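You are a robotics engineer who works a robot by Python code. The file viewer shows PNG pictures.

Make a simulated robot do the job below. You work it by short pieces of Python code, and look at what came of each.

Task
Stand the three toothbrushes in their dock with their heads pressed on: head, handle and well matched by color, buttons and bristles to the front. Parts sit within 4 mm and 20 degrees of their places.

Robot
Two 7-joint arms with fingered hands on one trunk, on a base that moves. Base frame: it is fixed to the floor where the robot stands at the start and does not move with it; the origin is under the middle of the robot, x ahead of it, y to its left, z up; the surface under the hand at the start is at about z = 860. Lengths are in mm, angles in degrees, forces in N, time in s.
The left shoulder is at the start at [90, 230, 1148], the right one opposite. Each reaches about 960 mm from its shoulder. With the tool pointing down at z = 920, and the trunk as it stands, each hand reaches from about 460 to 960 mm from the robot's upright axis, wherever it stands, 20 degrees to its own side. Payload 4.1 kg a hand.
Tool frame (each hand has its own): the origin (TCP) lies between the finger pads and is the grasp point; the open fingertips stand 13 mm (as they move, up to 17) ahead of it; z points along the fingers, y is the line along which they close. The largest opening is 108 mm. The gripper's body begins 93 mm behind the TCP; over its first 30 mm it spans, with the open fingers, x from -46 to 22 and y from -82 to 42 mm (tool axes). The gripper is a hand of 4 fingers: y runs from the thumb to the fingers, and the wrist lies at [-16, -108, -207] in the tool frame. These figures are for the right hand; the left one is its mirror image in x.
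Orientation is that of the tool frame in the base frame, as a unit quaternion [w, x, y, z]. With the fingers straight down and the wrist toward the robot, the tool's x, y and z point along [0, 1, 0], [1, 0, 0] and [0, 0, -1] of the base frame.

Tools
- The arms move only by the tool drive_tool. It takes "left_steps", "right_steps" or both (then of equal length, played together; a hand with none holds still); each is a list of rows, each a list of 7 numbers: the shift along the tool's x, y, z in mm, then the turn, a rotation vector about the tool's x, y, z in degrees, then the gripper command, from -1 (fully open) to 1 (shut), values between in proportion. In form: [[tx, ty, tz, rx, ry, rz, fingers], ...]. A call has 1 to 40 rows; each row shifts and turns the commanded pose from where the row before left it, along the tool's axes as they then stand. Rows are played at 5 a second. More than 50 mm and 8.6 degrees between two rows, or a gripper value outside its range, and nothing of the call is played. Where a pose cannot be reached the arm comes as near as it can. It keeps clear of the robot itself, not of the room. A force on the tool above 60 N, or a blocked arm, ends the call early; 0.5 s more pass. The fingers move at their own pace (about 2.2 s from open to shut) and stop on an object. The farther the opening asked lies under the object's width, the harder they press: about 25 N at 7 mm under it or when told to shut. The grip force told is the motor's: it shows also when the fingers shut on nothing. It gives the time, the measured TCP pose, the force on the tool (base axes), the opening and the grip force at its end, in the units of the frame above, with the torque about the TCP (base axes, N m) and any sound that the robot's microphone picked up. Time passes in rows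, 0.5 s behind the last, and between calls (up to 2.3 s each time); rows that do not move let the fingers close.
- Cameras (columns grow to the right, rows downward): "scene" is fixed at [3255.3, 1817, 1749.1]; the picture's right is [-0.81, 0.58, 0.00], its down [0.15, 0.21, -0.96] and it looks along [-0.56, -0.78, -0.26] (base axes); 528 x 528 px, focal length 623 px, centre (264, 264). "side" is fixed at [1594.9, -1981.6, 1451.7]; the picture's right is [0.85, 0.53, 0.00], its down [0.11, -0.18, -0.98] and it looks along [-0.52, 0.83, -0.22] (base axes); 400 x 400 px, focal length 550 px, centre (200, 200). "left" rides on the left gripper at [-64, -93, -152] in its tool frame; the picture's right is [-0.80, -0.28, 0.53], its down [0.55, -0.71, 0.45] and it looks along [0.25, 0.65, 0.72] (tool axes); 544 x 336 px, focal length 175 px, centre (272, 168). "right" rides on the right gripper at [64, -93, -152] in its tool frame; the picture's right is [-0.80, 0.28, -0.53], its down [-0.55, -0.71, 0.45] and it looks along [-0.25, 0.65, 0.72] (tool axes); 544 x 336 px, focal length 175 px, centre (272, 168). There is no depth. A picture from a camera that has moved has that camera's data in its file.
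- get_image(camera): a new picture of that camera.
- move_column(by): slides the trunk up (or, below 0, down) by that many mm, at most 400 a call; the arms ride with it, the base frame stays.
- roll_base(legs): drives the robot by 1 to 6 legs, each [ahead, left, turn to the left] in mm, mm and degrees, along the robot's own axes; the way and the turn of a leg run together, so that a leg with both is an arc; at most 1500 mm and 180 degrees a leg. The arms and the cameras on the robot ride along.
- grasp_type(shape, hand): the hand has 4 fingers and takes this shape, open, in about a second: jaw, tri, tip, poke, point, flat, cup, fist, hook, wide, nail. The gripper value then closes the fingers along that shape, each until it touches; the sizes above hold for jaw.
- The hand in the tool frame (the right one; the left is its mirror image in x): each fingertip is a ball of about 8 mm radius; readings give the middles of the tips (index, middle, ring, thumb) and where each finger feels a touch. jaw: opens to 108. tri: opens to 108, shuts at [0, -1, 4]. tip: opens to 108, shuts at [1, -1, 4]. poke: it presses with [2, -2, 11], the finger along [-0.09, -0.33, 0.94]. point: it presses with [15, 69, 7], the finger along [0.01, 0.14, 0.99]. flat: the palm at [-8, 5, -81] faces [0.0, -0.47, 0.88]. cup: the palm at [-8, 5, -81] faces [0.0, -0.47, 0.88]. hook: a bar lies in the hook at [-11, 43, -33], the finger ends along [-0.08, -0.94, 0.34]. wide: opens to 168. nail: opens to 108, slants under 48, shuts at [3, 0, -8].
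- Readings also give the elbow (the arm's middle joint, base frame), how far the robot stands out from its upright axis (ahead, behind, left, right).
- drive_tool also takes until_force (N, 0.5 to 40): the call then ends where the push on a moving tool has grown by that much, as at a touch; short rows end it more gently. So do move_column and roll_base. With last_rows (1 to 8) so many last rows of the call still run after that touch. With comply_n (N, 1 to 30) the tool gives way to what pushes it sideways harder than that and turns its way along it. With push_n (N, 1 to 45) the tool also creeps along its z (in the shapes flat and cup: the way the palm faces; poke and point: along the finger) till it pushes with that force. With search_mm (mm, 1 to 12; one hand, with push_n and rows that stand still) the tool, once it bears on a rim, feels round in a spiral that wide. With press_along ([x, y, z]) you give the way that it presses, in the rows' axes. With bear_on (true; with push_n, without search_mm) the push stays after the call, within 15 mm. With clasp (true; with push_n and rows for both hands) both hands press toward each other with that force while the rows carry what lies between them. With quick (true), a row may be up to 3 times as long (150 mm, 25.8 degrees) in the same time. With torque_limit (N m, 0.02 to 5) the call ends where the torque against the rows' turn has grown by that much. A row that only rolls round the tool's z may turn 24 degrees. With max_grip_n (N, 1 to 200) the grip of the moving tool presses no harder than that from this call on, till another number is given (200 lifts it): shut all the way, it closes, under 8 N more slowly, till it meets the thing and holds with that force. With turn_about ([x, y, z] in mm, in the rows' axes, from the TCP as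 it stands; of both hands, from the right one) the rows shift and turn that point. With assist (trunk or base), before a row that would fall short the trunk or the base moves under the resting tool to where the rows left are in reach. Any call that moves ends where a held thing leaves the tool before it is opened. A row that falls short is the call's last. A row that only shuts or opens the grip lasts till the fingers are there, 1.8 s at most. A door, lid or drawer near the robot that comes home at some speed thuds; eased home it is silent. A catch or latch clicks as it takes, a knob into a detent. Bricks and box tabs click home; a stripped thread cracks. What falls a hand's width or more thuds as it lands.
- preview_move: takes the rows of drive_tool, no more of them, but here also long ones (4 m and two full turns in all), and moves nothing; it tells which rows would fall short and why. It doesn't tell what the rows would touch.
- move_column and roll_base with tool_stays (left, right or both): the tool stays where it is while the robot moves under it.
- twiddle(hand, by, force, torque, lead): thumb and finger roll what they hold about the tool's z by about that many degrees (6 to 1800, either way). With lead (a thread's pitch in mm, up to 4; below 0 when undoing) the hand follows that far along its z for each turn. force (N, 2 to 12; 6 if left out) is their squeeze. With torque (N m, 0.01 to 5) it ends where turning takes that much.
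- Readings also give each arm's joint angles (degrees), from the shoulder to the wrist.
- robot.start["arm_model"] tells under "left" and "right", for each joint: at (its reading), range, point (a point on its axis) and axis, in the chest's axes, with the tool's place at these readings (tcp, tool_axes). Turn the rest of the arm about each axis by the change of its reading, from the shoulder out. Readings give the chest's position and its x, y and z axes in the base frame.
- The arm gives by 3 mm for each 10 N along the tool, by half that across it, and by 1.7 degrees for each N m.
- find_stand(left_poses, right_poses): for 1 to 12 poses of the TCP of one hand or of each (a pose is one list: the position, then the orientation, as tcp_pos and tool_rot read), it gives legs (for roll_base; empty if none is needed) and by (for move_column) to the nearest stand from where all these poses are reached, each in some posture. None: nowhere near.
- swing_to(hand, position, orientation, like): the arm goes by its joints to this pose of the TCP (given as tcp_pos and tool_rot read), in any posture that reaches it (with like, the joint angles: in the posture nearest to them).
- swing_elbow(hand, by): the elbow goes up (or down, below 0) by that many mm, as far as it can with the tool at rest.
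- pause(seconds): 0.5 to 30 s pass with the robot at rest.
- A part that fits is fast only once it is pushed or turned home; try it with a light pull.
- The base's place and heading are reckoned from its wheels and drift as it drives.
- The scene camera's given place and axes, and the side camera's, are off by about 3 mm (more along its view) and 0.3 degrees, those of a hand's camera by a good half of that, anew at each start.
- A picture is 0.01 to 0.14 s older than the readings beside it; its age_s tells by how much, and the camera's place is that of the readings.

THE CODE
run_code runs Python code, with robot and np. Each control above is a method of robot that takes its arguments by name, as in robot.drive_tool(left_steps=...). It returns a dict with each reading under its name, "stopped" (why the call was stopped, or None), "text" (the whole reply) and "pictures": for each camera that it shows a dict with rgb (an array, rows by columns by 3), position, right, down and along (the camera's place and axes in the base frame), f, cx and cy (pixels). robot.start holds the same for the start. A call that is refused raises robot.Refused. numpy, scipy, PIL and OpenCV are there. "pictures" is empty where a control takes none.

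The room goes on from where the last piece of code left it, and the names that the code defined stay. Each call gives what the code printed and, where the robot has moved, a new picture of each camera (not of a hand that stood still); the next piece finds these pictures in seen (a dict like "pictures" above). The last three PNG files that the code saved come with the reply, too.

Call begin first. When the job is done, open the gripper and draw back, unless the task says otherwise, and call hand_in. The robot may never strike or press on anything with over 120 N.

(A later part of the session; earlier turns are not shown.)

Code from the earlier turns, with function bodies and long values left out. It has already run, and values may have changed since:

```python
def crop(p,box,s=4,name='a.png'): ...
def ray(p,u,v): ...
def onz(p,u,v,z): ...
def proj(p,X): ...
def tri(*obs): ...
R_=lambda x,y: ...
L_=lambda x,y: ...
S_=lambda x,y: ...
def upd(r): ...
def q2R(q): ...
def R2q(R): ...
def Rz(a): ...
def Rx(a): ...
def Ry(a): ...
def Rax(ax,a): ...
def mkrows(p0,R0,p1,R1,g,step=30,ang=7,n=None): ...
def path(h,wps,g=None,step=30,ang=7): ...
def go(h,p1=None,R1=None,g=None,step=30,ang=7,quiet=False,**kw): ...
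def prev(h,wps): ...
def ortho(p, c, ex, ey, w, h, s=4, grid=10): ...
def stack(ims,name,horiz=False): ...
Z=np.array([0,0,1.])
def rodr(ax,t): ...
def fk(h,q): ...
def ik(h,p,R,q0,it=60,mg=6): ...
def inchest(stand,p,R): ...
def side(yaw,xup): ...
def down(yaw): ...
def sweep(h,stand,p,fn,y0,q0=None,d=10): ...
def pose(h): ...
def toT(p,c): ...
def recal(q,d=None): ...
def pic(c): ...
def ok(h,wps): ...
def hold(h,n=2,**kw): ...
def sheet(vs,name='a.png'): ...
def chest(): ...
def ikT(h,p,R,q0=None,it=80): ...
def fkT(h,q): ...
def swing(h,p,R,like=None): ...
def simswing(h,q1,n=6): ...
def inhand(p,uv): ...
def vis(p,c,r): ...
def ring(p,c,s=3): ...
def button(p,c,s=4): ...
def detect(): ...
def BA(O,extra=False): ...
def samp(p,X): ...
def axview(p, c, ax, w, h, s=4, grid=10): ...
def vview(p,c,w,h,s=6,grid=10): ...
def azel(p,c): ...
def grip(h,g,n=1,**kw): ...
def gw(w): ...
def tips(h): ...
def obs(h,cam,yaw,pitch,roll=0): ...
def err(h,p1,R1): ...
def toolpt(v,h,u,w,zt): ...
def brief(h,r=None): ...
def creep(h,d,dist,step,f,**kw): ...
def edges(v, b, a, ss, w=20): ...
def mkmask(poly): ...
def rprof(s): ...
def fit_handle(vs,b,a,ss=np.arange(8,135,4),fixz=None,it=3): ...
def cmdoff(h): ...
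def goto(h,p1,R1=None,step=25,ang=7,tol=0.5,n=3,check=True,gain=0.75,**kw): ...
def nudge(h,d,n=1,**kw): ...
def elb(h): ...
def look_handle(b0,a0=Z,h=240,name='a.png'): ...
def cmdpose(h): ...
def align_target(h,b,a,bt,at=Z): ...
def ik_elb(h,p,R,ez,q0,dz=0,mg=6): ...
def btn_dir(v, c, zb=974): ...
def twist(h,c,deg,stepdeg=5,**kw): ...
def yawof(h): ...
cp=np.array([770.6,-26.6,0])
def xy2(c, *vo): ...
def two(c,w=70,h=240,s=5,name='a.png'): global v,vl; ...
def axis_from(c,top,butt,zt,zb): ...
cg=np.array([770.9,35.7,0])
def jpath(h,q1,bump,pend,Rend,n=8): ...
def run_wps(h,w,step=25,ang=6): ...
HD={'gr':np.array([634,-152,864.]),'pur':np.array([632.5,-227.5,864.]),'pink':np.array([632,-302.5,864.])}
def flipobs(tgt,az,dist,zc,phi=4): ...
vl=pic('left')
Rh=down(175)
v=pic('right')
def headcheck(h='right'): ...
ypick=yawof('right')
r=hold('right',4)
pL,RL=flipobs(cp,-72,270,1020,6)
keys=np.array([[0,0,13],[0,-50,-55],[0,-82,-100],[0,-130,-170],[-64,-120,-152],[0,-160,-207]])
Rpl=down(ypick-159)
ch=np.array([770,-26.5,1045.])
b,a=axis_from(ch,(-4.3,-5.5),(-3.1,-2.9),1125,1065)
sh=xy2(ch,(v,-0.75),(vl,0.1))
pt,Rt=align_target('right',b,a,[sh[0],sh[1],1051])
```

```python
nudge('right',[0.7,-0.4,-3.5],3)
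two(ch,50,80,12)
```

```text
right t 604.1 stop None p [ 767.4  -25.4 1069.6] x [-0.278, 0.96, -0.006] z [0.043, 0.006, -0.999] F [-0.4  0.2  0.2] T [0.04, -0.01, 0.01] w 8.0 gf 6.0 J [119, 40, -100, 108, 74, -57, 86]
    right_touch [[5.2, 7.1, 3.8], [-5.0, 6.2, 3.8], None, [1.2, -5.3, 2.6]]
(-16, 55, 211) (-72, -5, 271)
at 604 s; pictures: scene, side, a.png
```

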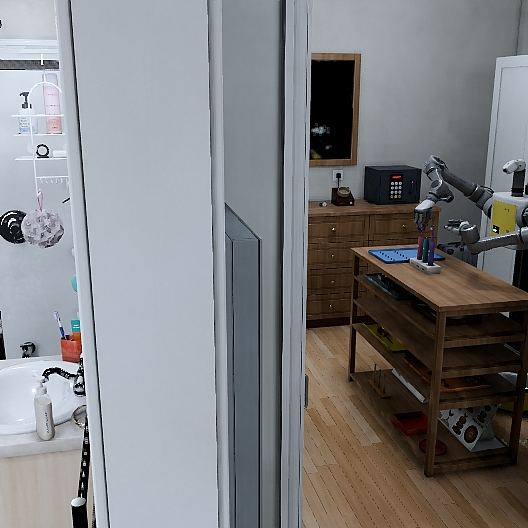

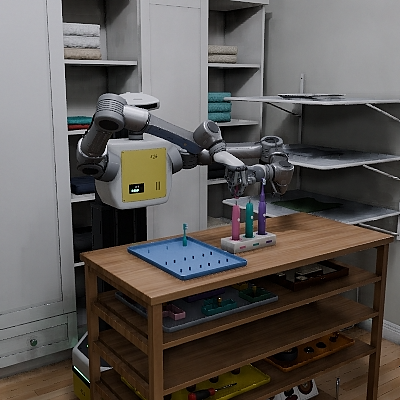

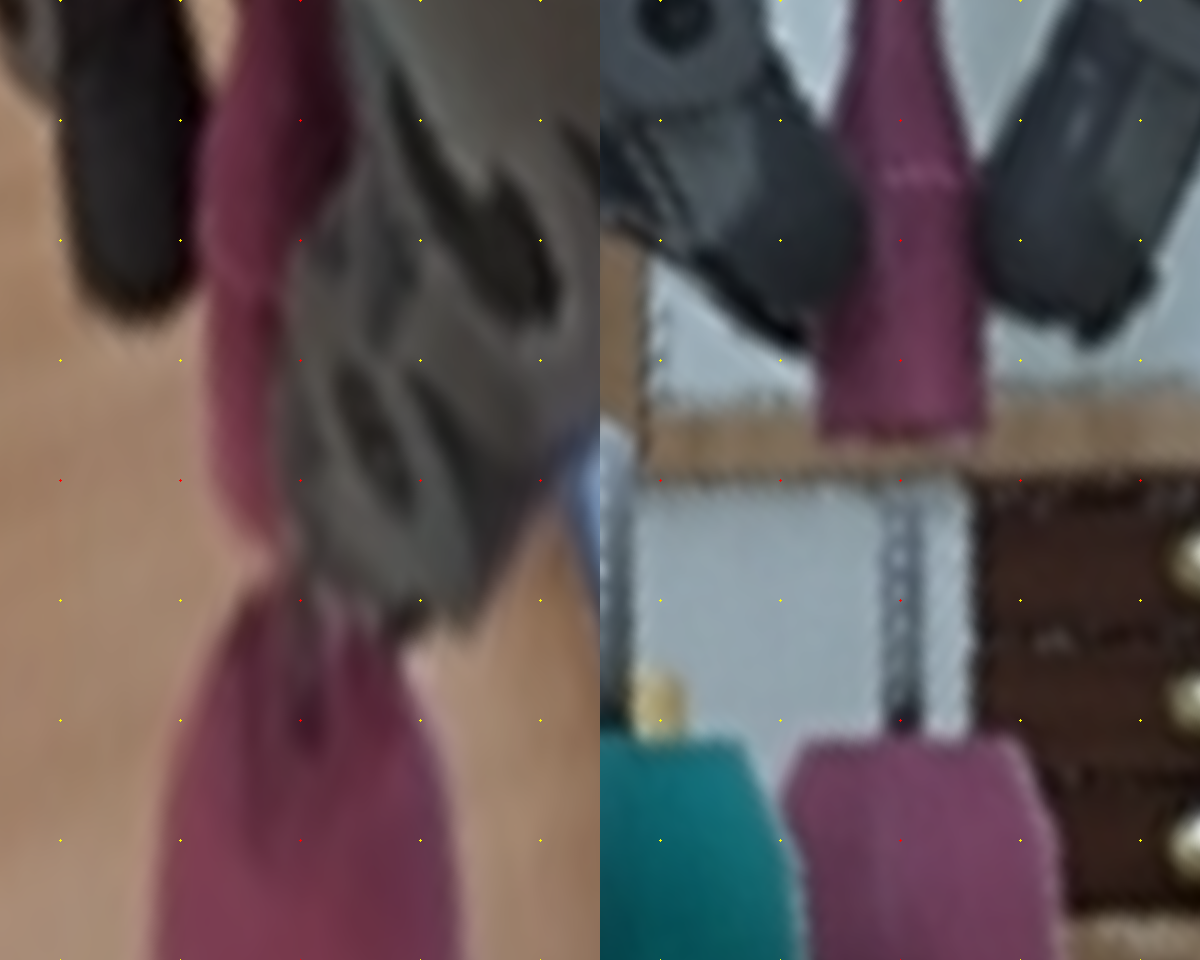

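```python
nudge('right',[0.3,-1.3,-1.5],2)
two(ch,50,80,12)
```

```text
right t 605.2 stop None p [ 768.2  -28.1 1067.3] x [-0.278, 0.96, -0.006] z [0.043, 0.006, -0.999] F [-0.3  0.1  0.1] T [0.02, 0.01, -0.01] w 7.4 gf 6.0 J [118, 41, -100, 109, 74, -57, 86]
    right_touch [[4.9, 7.3, 4.6], [-5.4, 6.1, 3.5], None, [1.0, -4.5, 2.5]]
(-16, 55, 209) (-72, -5, 271)
at 605 s; pictures: scene, side, a.png
```

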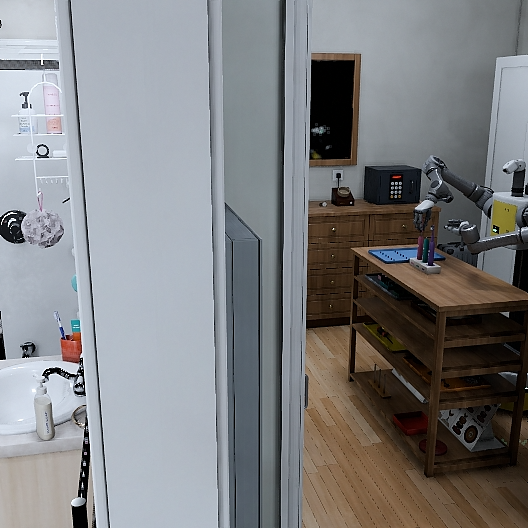

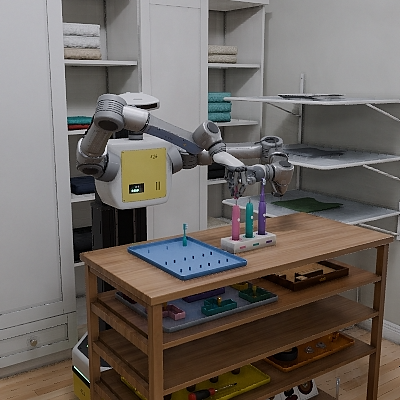

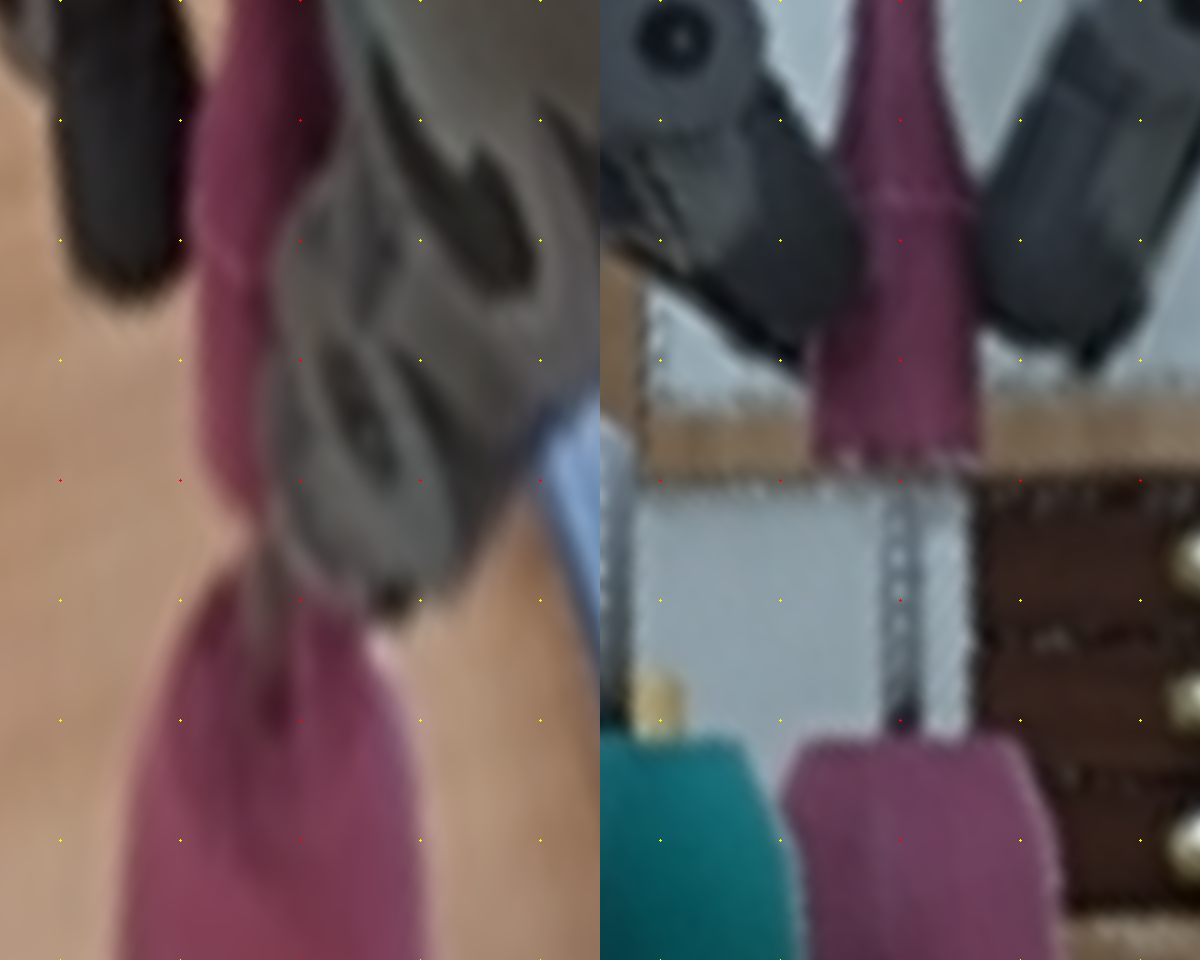

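```python
print(pose('right')); print(pose('left')); print(ch)
two(ch,50,80,12)
```

```text
(array([ 768.2,  -28.1, 1067.3]), array([[-0.3,  1. ,  0. ],
       [ 1. ,  0.3,  0. ],
       [-0. ,  0. , -1. ]]))
(array([ 664.8,   53.6, 1085.2]), array([[-0. , -0.9,  0.4],
       [-0. , -0.4, -0.9],
       [ 1. , -0. ,  0. ]]))
[ 770.   -26.5 1045. ]
(-16, 55, 209) (-72, -5, 271)
at 605 s; pictures: a.png
```

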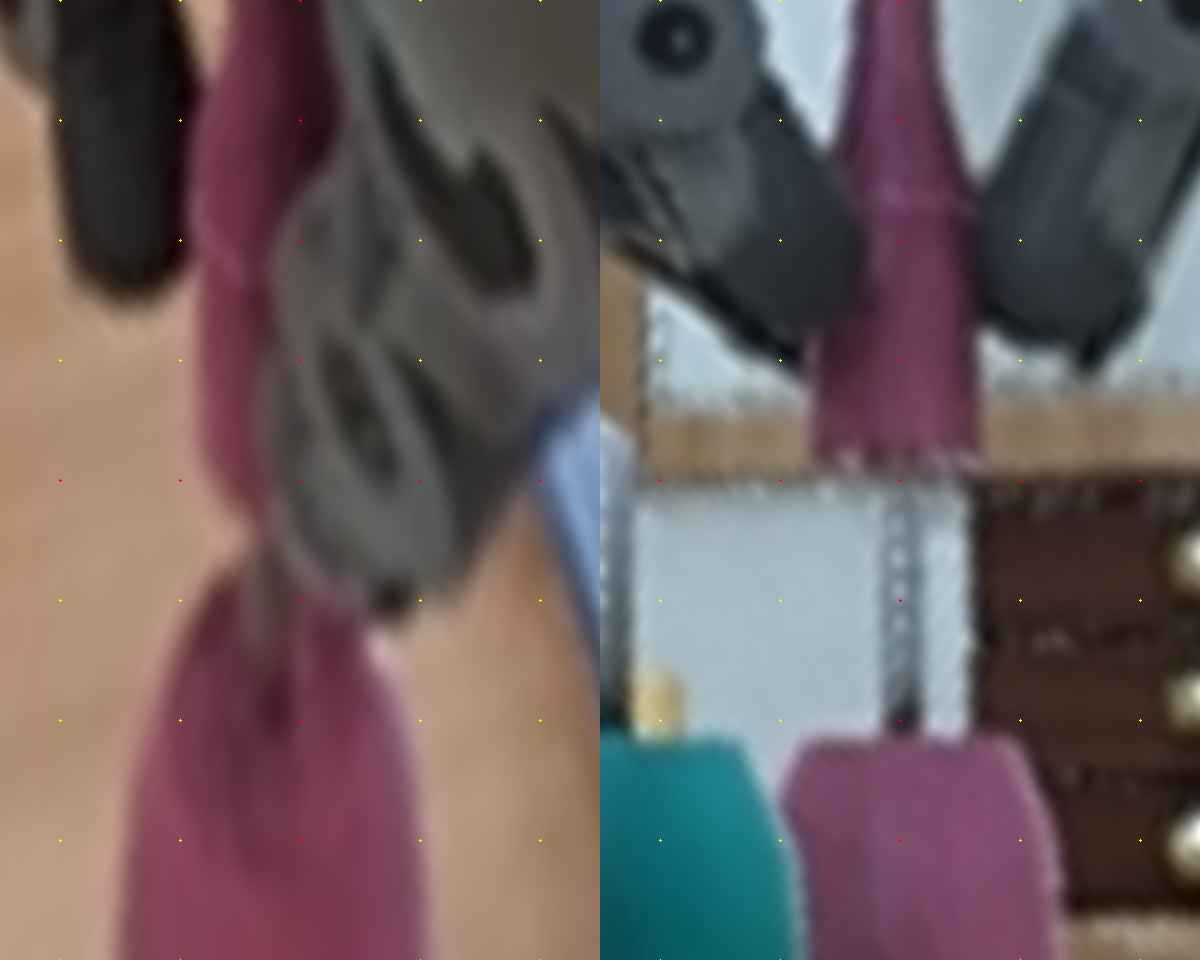

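```python
nudge('right',[-0.6,0.9,0],1)
print(np.round(pose('right')[0],2).tolist())
two(ch,50,80,12)
```

```text
right t 606.1 stop None p [ 767.8  -26.7 1066.1] x [-0.278, 0.96, -0.006] z [0.043, 0.006, -0.999] F [ 0.4 -0.6  0. ] T [0.01, 0.04, 0.02] w 7.5 gf 6.0 J [118, 40, -100, 109, 74, -57, 86]
    right_touch [[5.1, 6.6, 4.1], [-4.5, 6.7, 3.8], None, [0.8, -5.2, 3.2]]
[767.82, -26.72, 1066.1]
(-16, 55, 210) (-72, -5, 271)
at 606 s; pictures: scene, side, a.png
```

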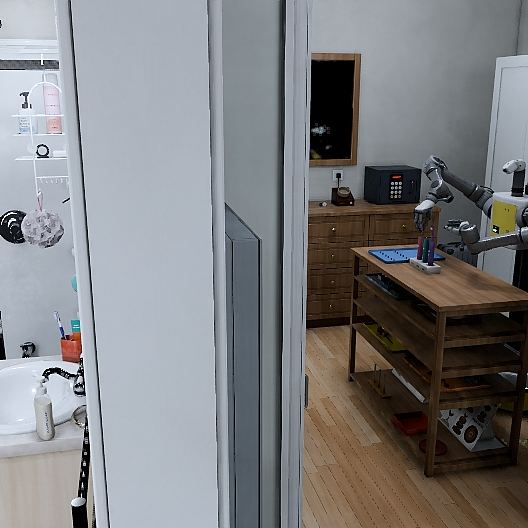

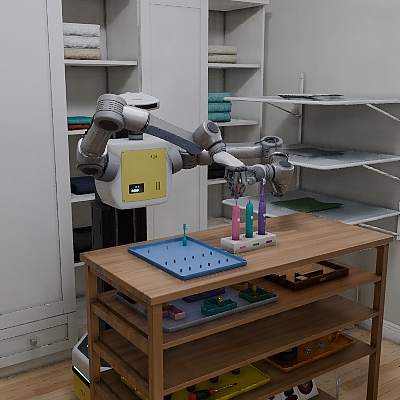

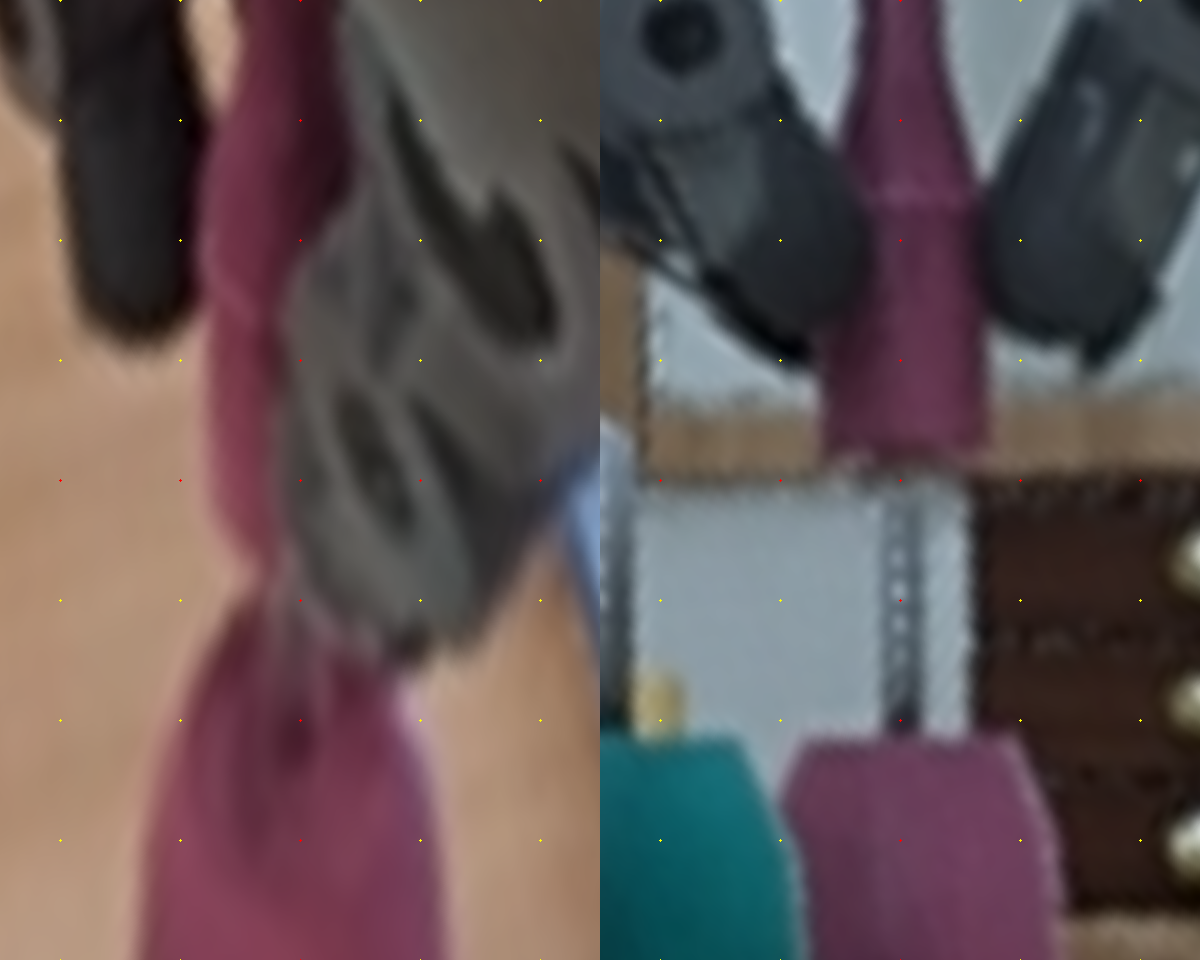

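```python
r=creep('right',-Z,10,0.7,2.5)
if not r['stopped']: r=creep('right',-Z,14,0.7,6)
print(r['text'][-300:])
two(ch,50,80,12)
```

```text
right t 609.6 stop None p [ 766.9  -26.8 1056.8] x [-0.278, 0.96, -0.006] z [0.043, 0.006, -0.999] F [0.1 0.3 2. ] T [-0.01, -0.01, -0.03] w 8.0 gf 6.0 J [118, 40, -101, 109, 73, -56, 87]
    right_touch [[4.9, 6.8, 4.2], [-5.2, 6.0, 3.3], None, [1.1, -5.1, 2.7]]
right t 614.4 stop stopped in row 20 (right hand): the force on the tool changed by as much as was asked; the commanded pose now lies on the row's line, as far along as the tool got p [ 766.8  -26.8 1047.6] x [-0.281, 0.96, -0.006] z [0.043, 0.006, -0.999] F [-0.2  0.   2.9] T [0.02, -0.01, 0.03] w 8.4 gf 5.7 J [117, 40, -101, 109, 71, -56, 88]
    right_touch [[5.3, 5.9, 4.8], [-4.8, 6.4, 4.3], None, [0.7, -5.1, 2.7]]
    stopped in row 20 (right hand) the force on the tool changed by as much as was asked; the commanded pose now lies on the row's line, as far along as the tool got
, 365.0]
chest position: [79.0, -127.4, 1119.8]
chest axes: [[0.9266, -0.376, -0.0038], [0.376, 0.9266, -0.0014], [0.0041, -0.0001, 1.0]]
stopped in row 20 (right hand): the force on the tool changed by as much as was asked; the commanded pose now lies on the row's line, as far along as the tool got
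(-16, 52, 193) (-72, -5, 270)
at 614 s; pictures: scene, right, side, a.png
```

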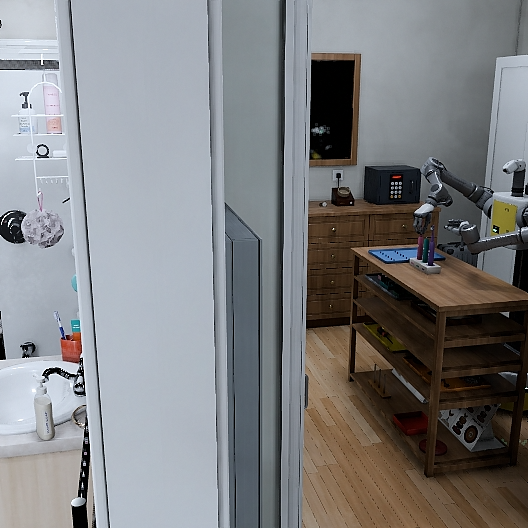

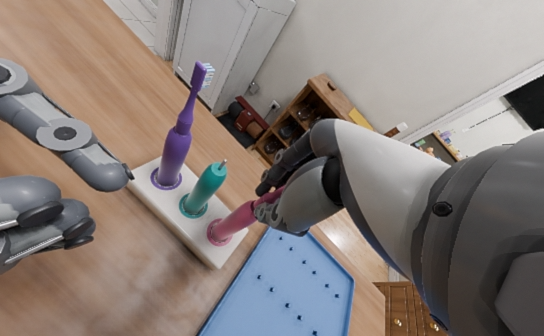

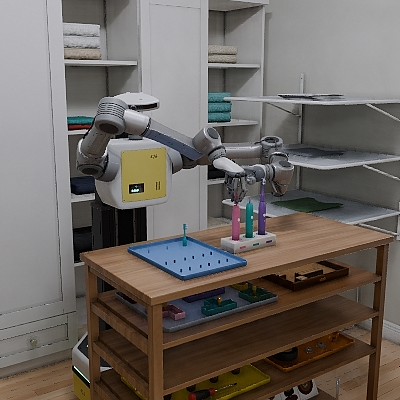

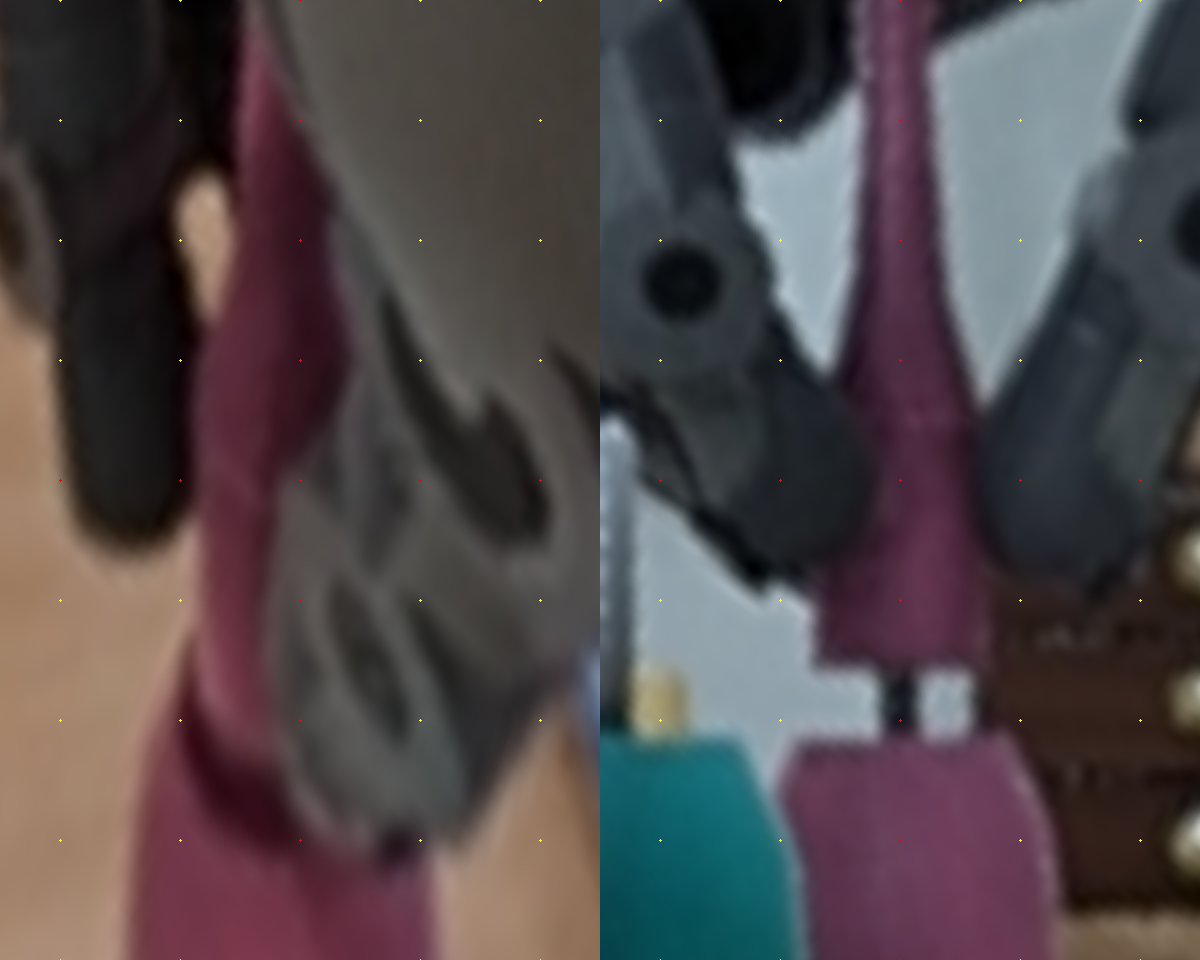

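```python
grip('right',1.0,3,max_grip_n=14)
r=creep('right',-Z,10,0.7,14)
print([l for l in r['text'].split('\n') if 'heard' in l or 'sound' in l])
two(ch,50,80,12)
```

```text
right t 619.0 stop None p [ 768.5  -27.2 1040.5] x [-0.281, 0.96, -0.008] z [0.047, 0.006, -0.999] F [-0.5  0.2  7.9] T [0.01, 0.0, 0.02] w 7.5 gf 13.4 J [116, 40, -101, 110, 70, -56, 89]
    right_touch [[6.4, 5.9, 4.5], [-6.3, 5.5, 3.1], None, [1.7, -5.1, 3.7]]
    heard snap
['heard: snap']
(-15, 50, 188) (-72, -5, 271)
at 619 s; pictures: scene, right, side, a.png
```

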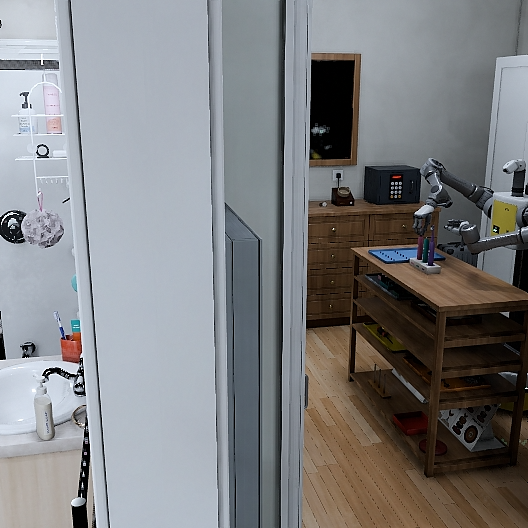

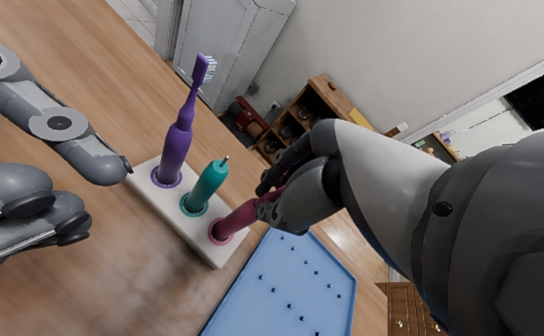

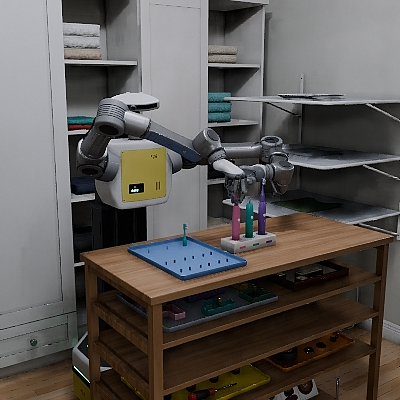

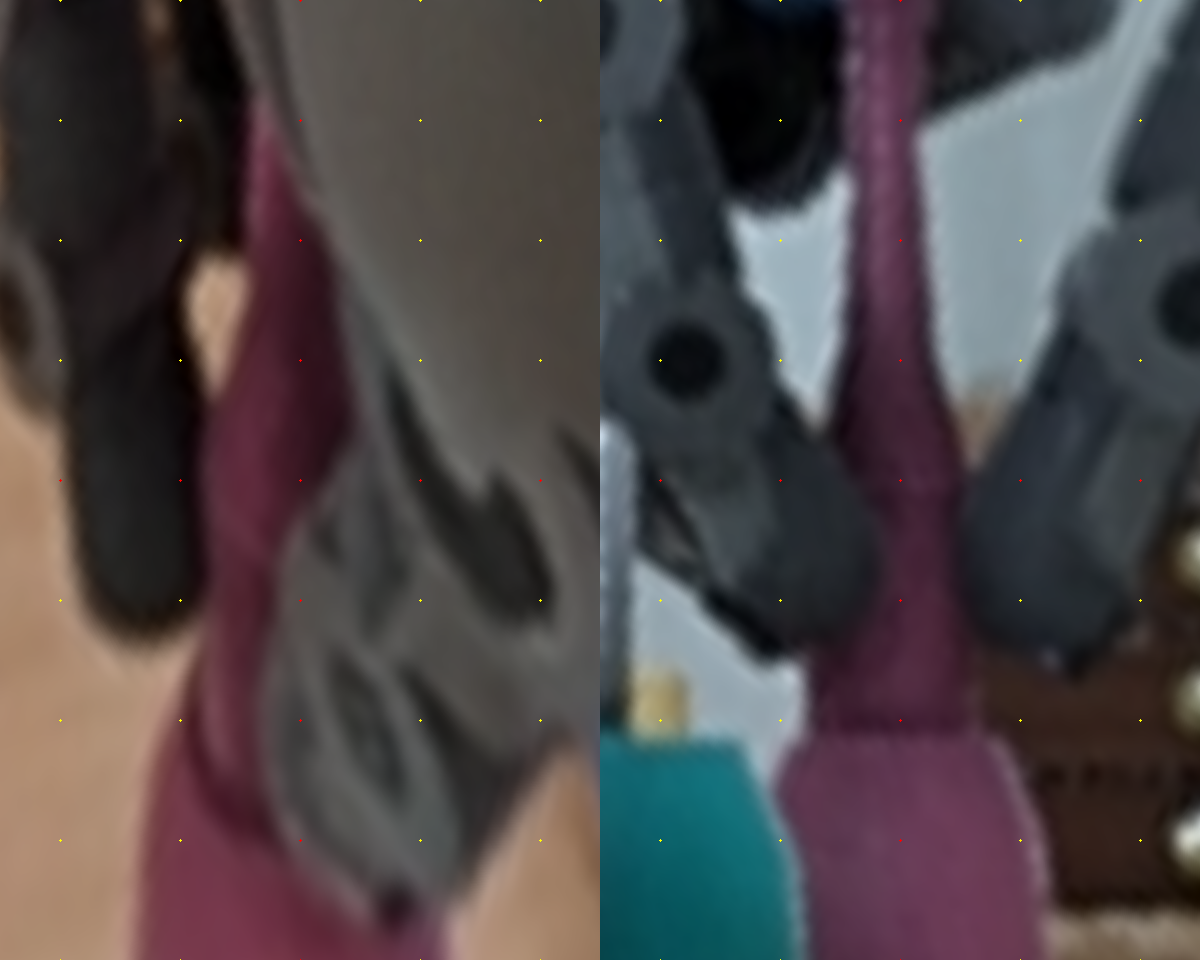

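```python
nudge('right',[0,0,9],6)
two(ch,50,80,12)
```

```text
right t 620.9 stop None p [ 768.6  -26.4 1044.8] x [-0.281, 0.96, -0.005] z [0.044, 0.008, -0.999] F [ 0.4 -0.6 -0.4] T [0.02, 0.01, 0.0] w 7.3 gf 13.9 J [116, 40, -101, 110, 71, -56, 89]
    right_touch [[5.7, 6.5, 3.3], [-6.2, 5.9, 3.9], None, [0.7, -5.3, 2.8]]
(-15, 52, 190) (-72, -5, 271)
at 621 s; pictures: scene, right, side, a.png
```

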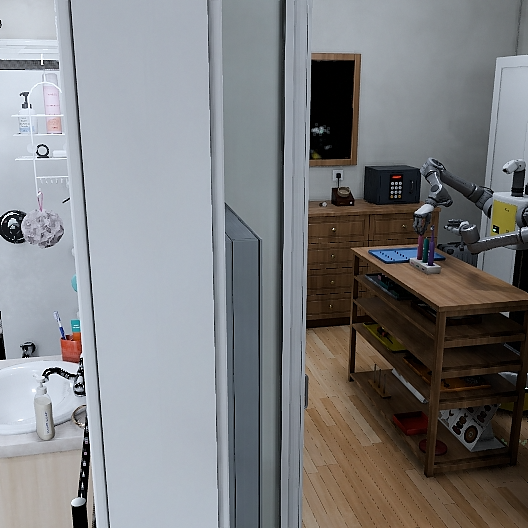

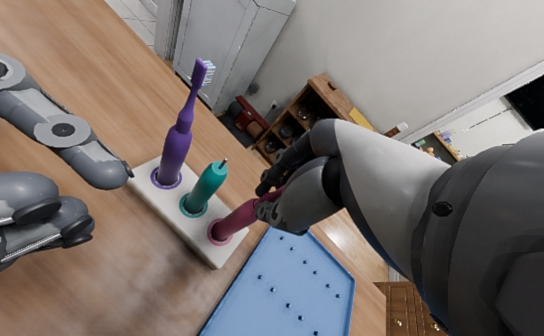

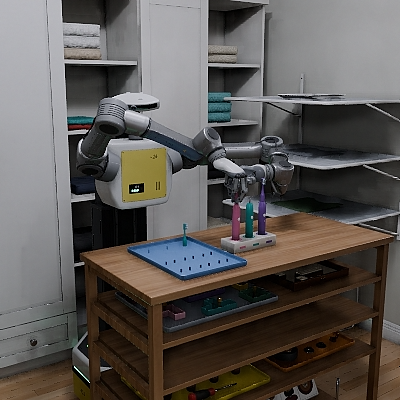

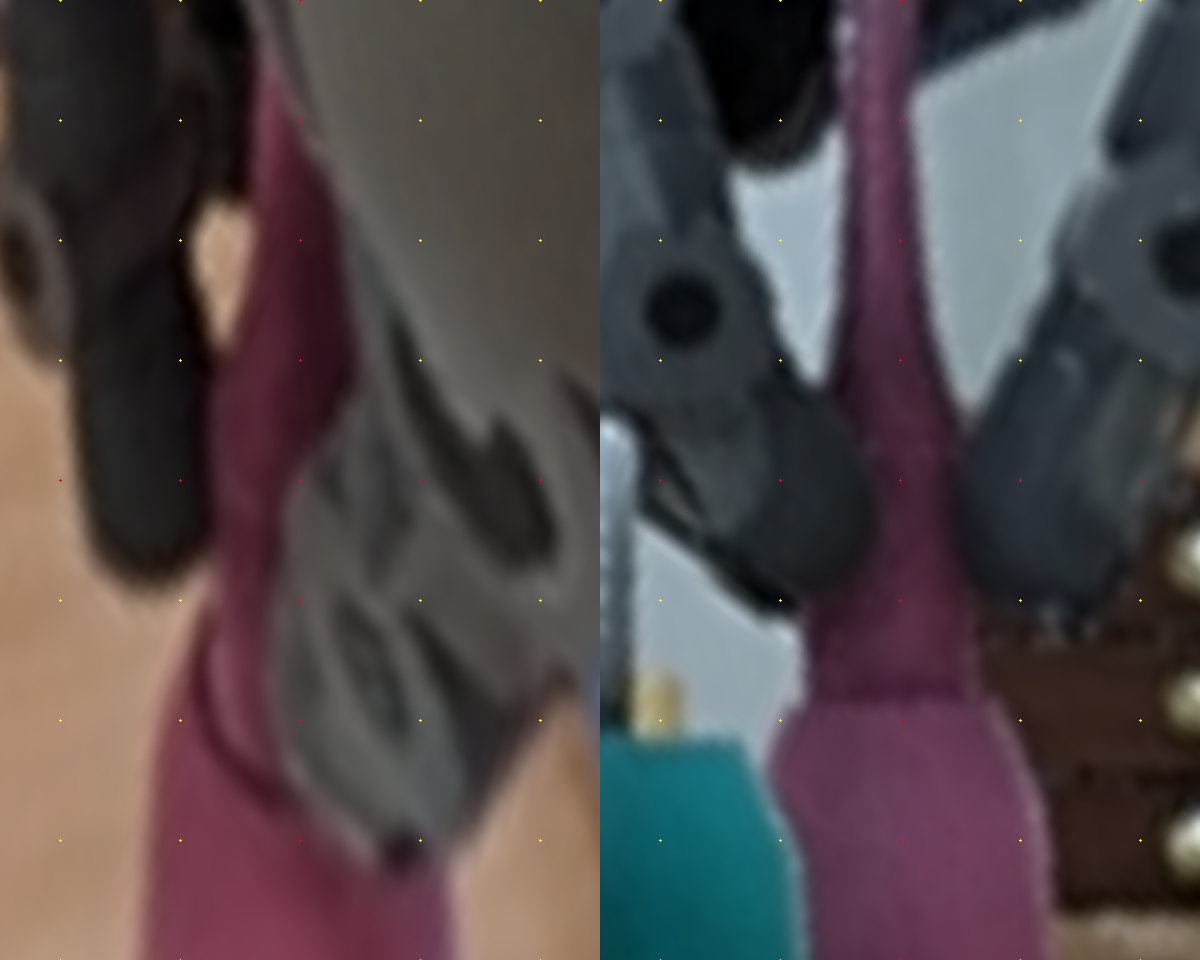

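```python
creep('right',-Z,8,0.7,2.5)
r=grip('right',gw(38),3);brief('right',r)
p,R=pose('right')
goto('right',p+[0,0,110],step=6,n=0,until_force=4)
two([770,-26.5,1040],90,180,5)
```

```text
right t 623.1 stop stopped in row 8 (right hand): the force on the tool changed by as much as was asked; the commanded pose now lies on the row's line, as far along as the tool got p [ 768.5  -25.8 1042.2] x [-0.281, 0.96, -0.005] z [0.044, 0.008, -0.999] F [-0.8  0.1  0.7] T [-0.03, -0.01, 0.0] w 7.4 gf 13.9 J [116, 40, -101, 109, 70, -56, 89]
    right_touch [[5.4, 6.2, 4.2], [-5.9, 6.1, 4.0], None, [1.2, -3.9, 3.5]]
    stopped in row 8 (right hand) the force on the tool changed by as much as was asked; the commanded pose now lies on the row's line, as far along as the tool got
right t 625.0 stop None p [ 768.7  -25.8 1041.9] x [-0.281, 0.96, -0.005] z [0.044, 0.008, -0.999] F [-0.1 -0.1  0.3] T [-0.01, 0.03, 0.0] w 38.9 gf 0.1 J [116, 40, -101, 109, 70, -56, 89]
right t 629.8 stop None p [ 767.   -25.8 1152.9] x [-0.281, 0.96, -0.005] z [0.044, 0.008, -0.999] F [-0.6  0.5 -0.4] T [-0.01, 0.01, 0.02] w 38.9 gf 0.1 J [123, 42, -94, 103, 85, -61, 76]
(-16, 66, 288) (-72, -4, 270)
at 630 s; pictures: scene, right, side, a.png
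```

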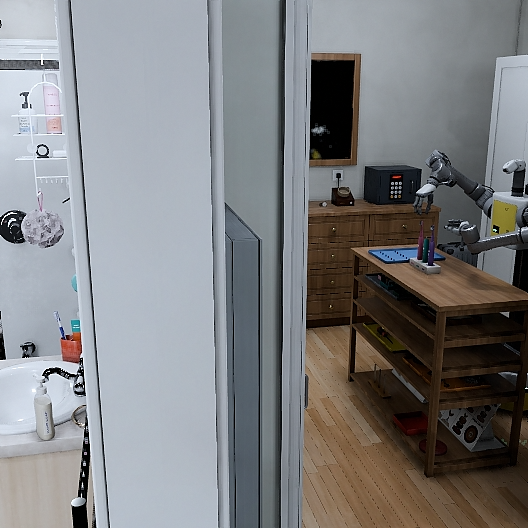

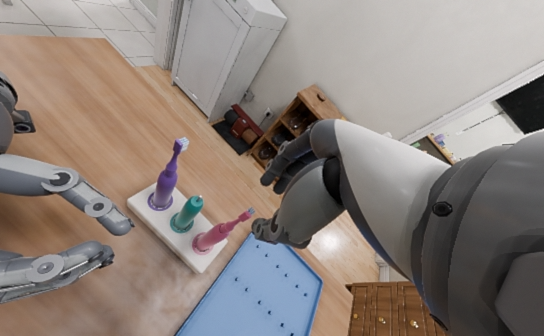

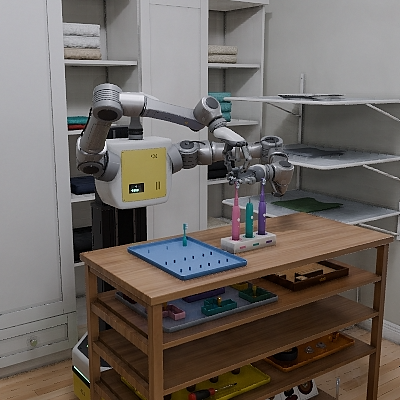

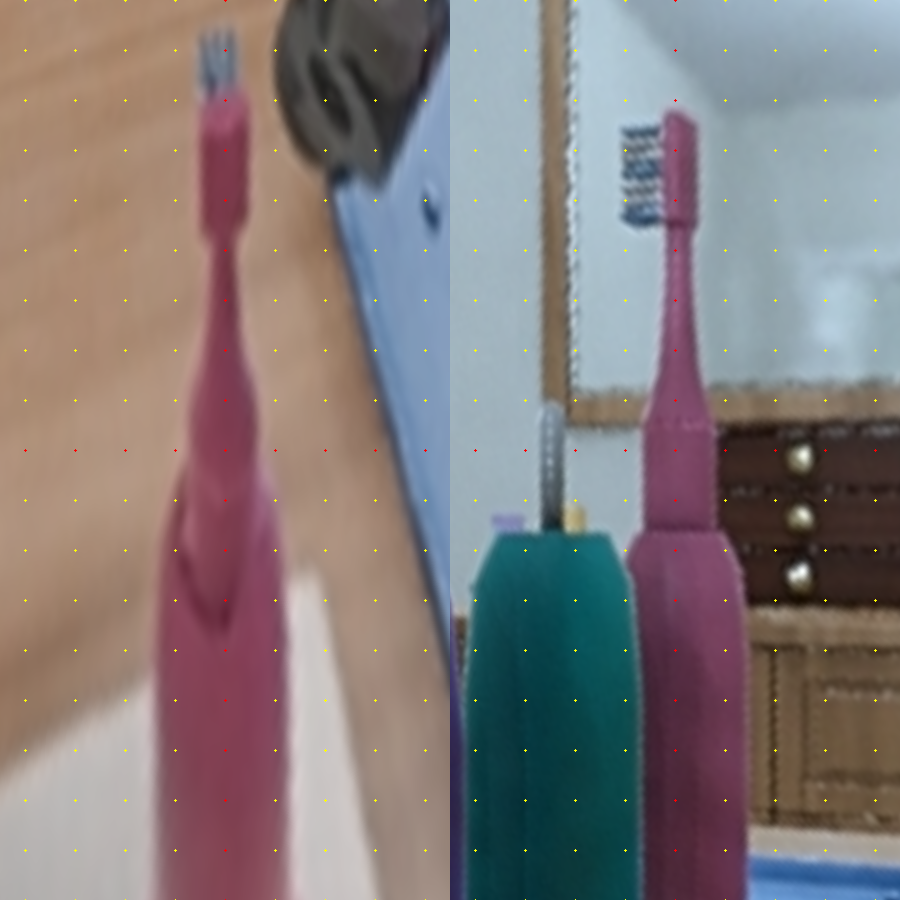

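```python
print(HD)
c=np.array(HD['gr'][:3] if not isinstance(HD['gr'],(tuple,list)) or np.isscalar(HD['gr'][0]) else HD['gr'][0],float);print(c)
Rh=down(121)
tg=c+[0,0,19.5]-0.8*Rh[:,1]
print(ok('right',[(np.array([700,-120,1160.]),down(40)),(np.array([640,-152,1100.]),down(90)),(tg+[0,0,85],Rh),(tg,Rh)]))
pl,Rl=flipobs(cg,-69,262,1022,6);print(pl,pose('left')[0]);print(ok('left',[(pl,Rl)]))
print(tips('left'))
```

```text
{'gr': array([ 634., -152.,  864.]), 'pur': array([ 633.1, -228. ,  864. ]), 'pink': array([ 632. , -302.5,  864. ])}
[ 634. -152.  864.]
True
[ 663.2  102.6 1086. ] [ 664.8   53.6 1085.3]
True
jaw g 0.81 w 8.7 gf 0.0 [[-7.4, 12.8, 5.7], [9.7, 11.6, 4.3], [27.7, 13.1, -0.4], [-0.5, -13.1, 2.8]]
None
at 630 s; pictures: scene, side
```

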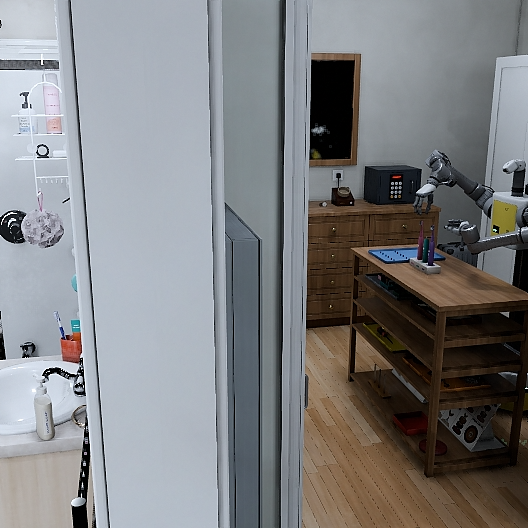

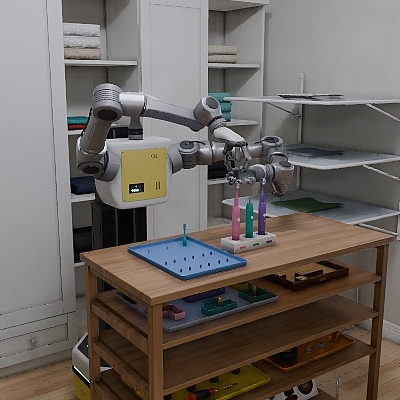

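```python
goto('left',pl,Rl,step=15,n=0,until_force=8)
goto('right',[700,-120,1160.],down(40),n=0)
goto('right',[640,-152,1100.],down(90),n=0)
grip('right',gw(41),2)
goto('right',tg+[0,0,85],Rh,n=2)
headcheck()
```

```text
left t 632.3 stop None p [ 662.5  102.2 1086.1] x [0.004, -0.001, 1.0] z [0.452, -0.892, -0.003] F [ 0.3 -0.3  0.3] T [-0.04, 0.02, 0.0] w 8.7 gf 0.0 J [63, 85, -78, 107, 10, 66, -23]
right t 633.8 stop None p [ 699.3 -120.4 1158.6] x [-0.639, 0.769, 0.002] z [-0.002, 0.0, -1.0] F [-0.6  0.6  0.5] T [0.03, 0.0, -0.02] w 38.9 gf 0.0 J [120, 62, -89, 118, 97, -54, 47]
right t 636.1 stop None p [ 639.3 -152.9 1100. ] x [-1.0, -0.004, 0.0] z [0.0, 0.0, -1.0] F [-0.6  0.1 -0.3] T [0.03, 0.01, 0.02] w 38.9 gf 0.0 J [103, 66, -73, 117, 127, -57, -19]
right t 639.7 stop None p [ 632.2 -152.5  967.6] x [-0.857, -0.516, -0.004] z [0.002, 0.005, -1.0] F [ 0.2 -0.8 -0.3] T [-0.04, -0.01, 0.02] w 41.9 gf 0.0 J [88, 56, -72, 112, 129, -65, -53]
at 640 s; pictures: scene, right, left, side, a.png
```

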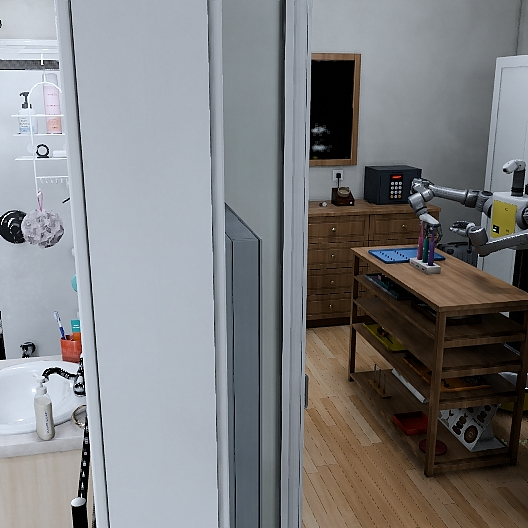

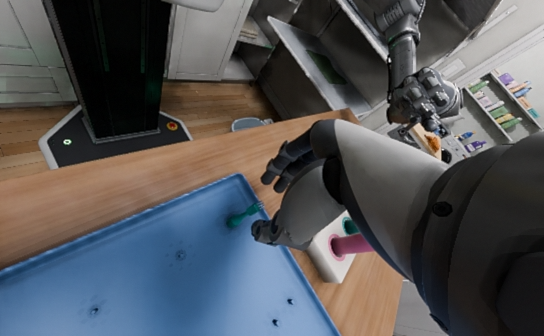

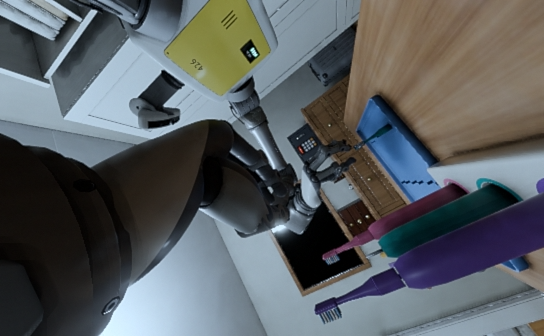

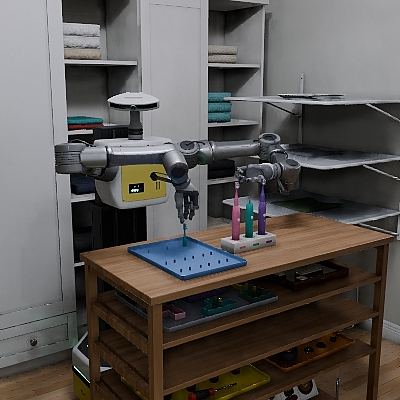

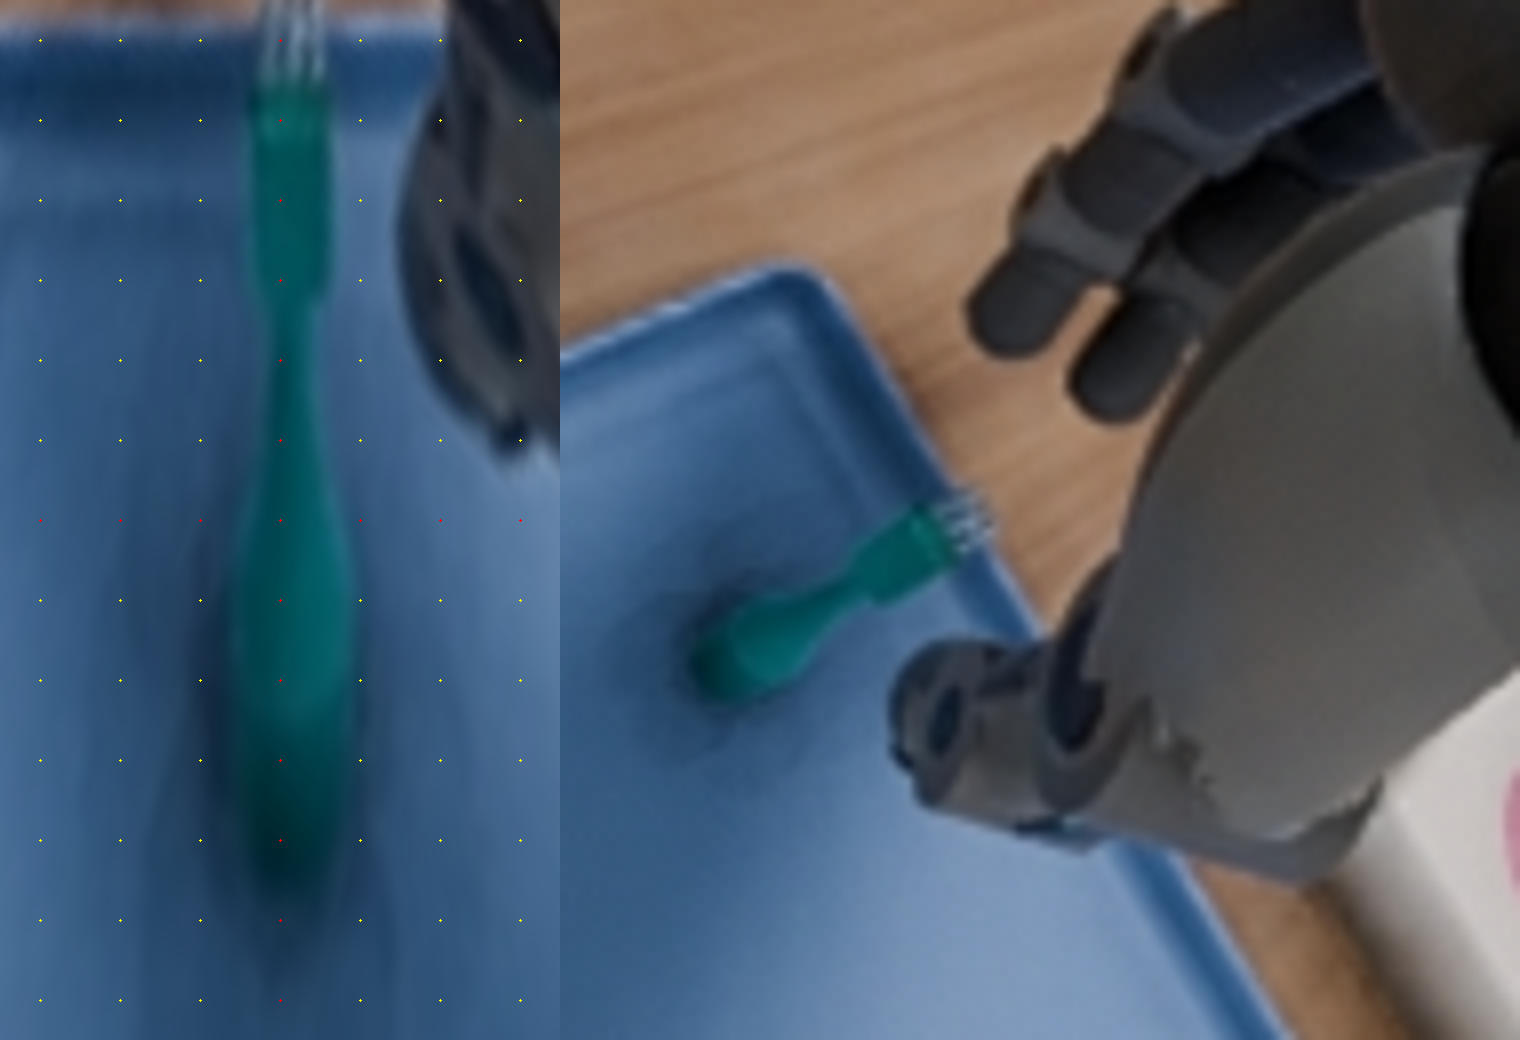

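```python
goto('right',tg+[0,0,45],Rh,step=8,n=2,until_force=3.5)
goto('right',tg,Rh,step=5,n=2,until_force=3.5)
headcheck()
vl=pic('left');p,R=pose('right');c0=p+R@np.array([0,0.8,0]);c0[2]=894
vview(vl,c0,100,130,6).save('b.png');print(azel(vl,c0),azel(pic('right'),c0))
```

```text
right t 642.9 stop None p [ 634.8 -154.7  927.2] x [-0.856, -0.518, -0.002] z [0.001, 0.003, -1.0] F [ 0.1 -0.3  0.3] T [-0.01, 0.02, 0.01] w 41.9 gf 0.1 J [85, 55, -74, 113, 125, -63, -54]
right t 645.1 stop None p [ 634.7 -152.6  883.9] x [-0.856, -0.518, -0.0] z [-0.001, 0.002, -1.0] F [-0.6  0.1 -0.4] T [0.01, 0.0, -0.02] w 41.9 gf 0.0 J [82, 54, -77, 113, 121, -60, -56]
(-96, 16, 454) (89, 52, 181)
at 645 s; pictures: scene, right, side, a.png, b.png
```

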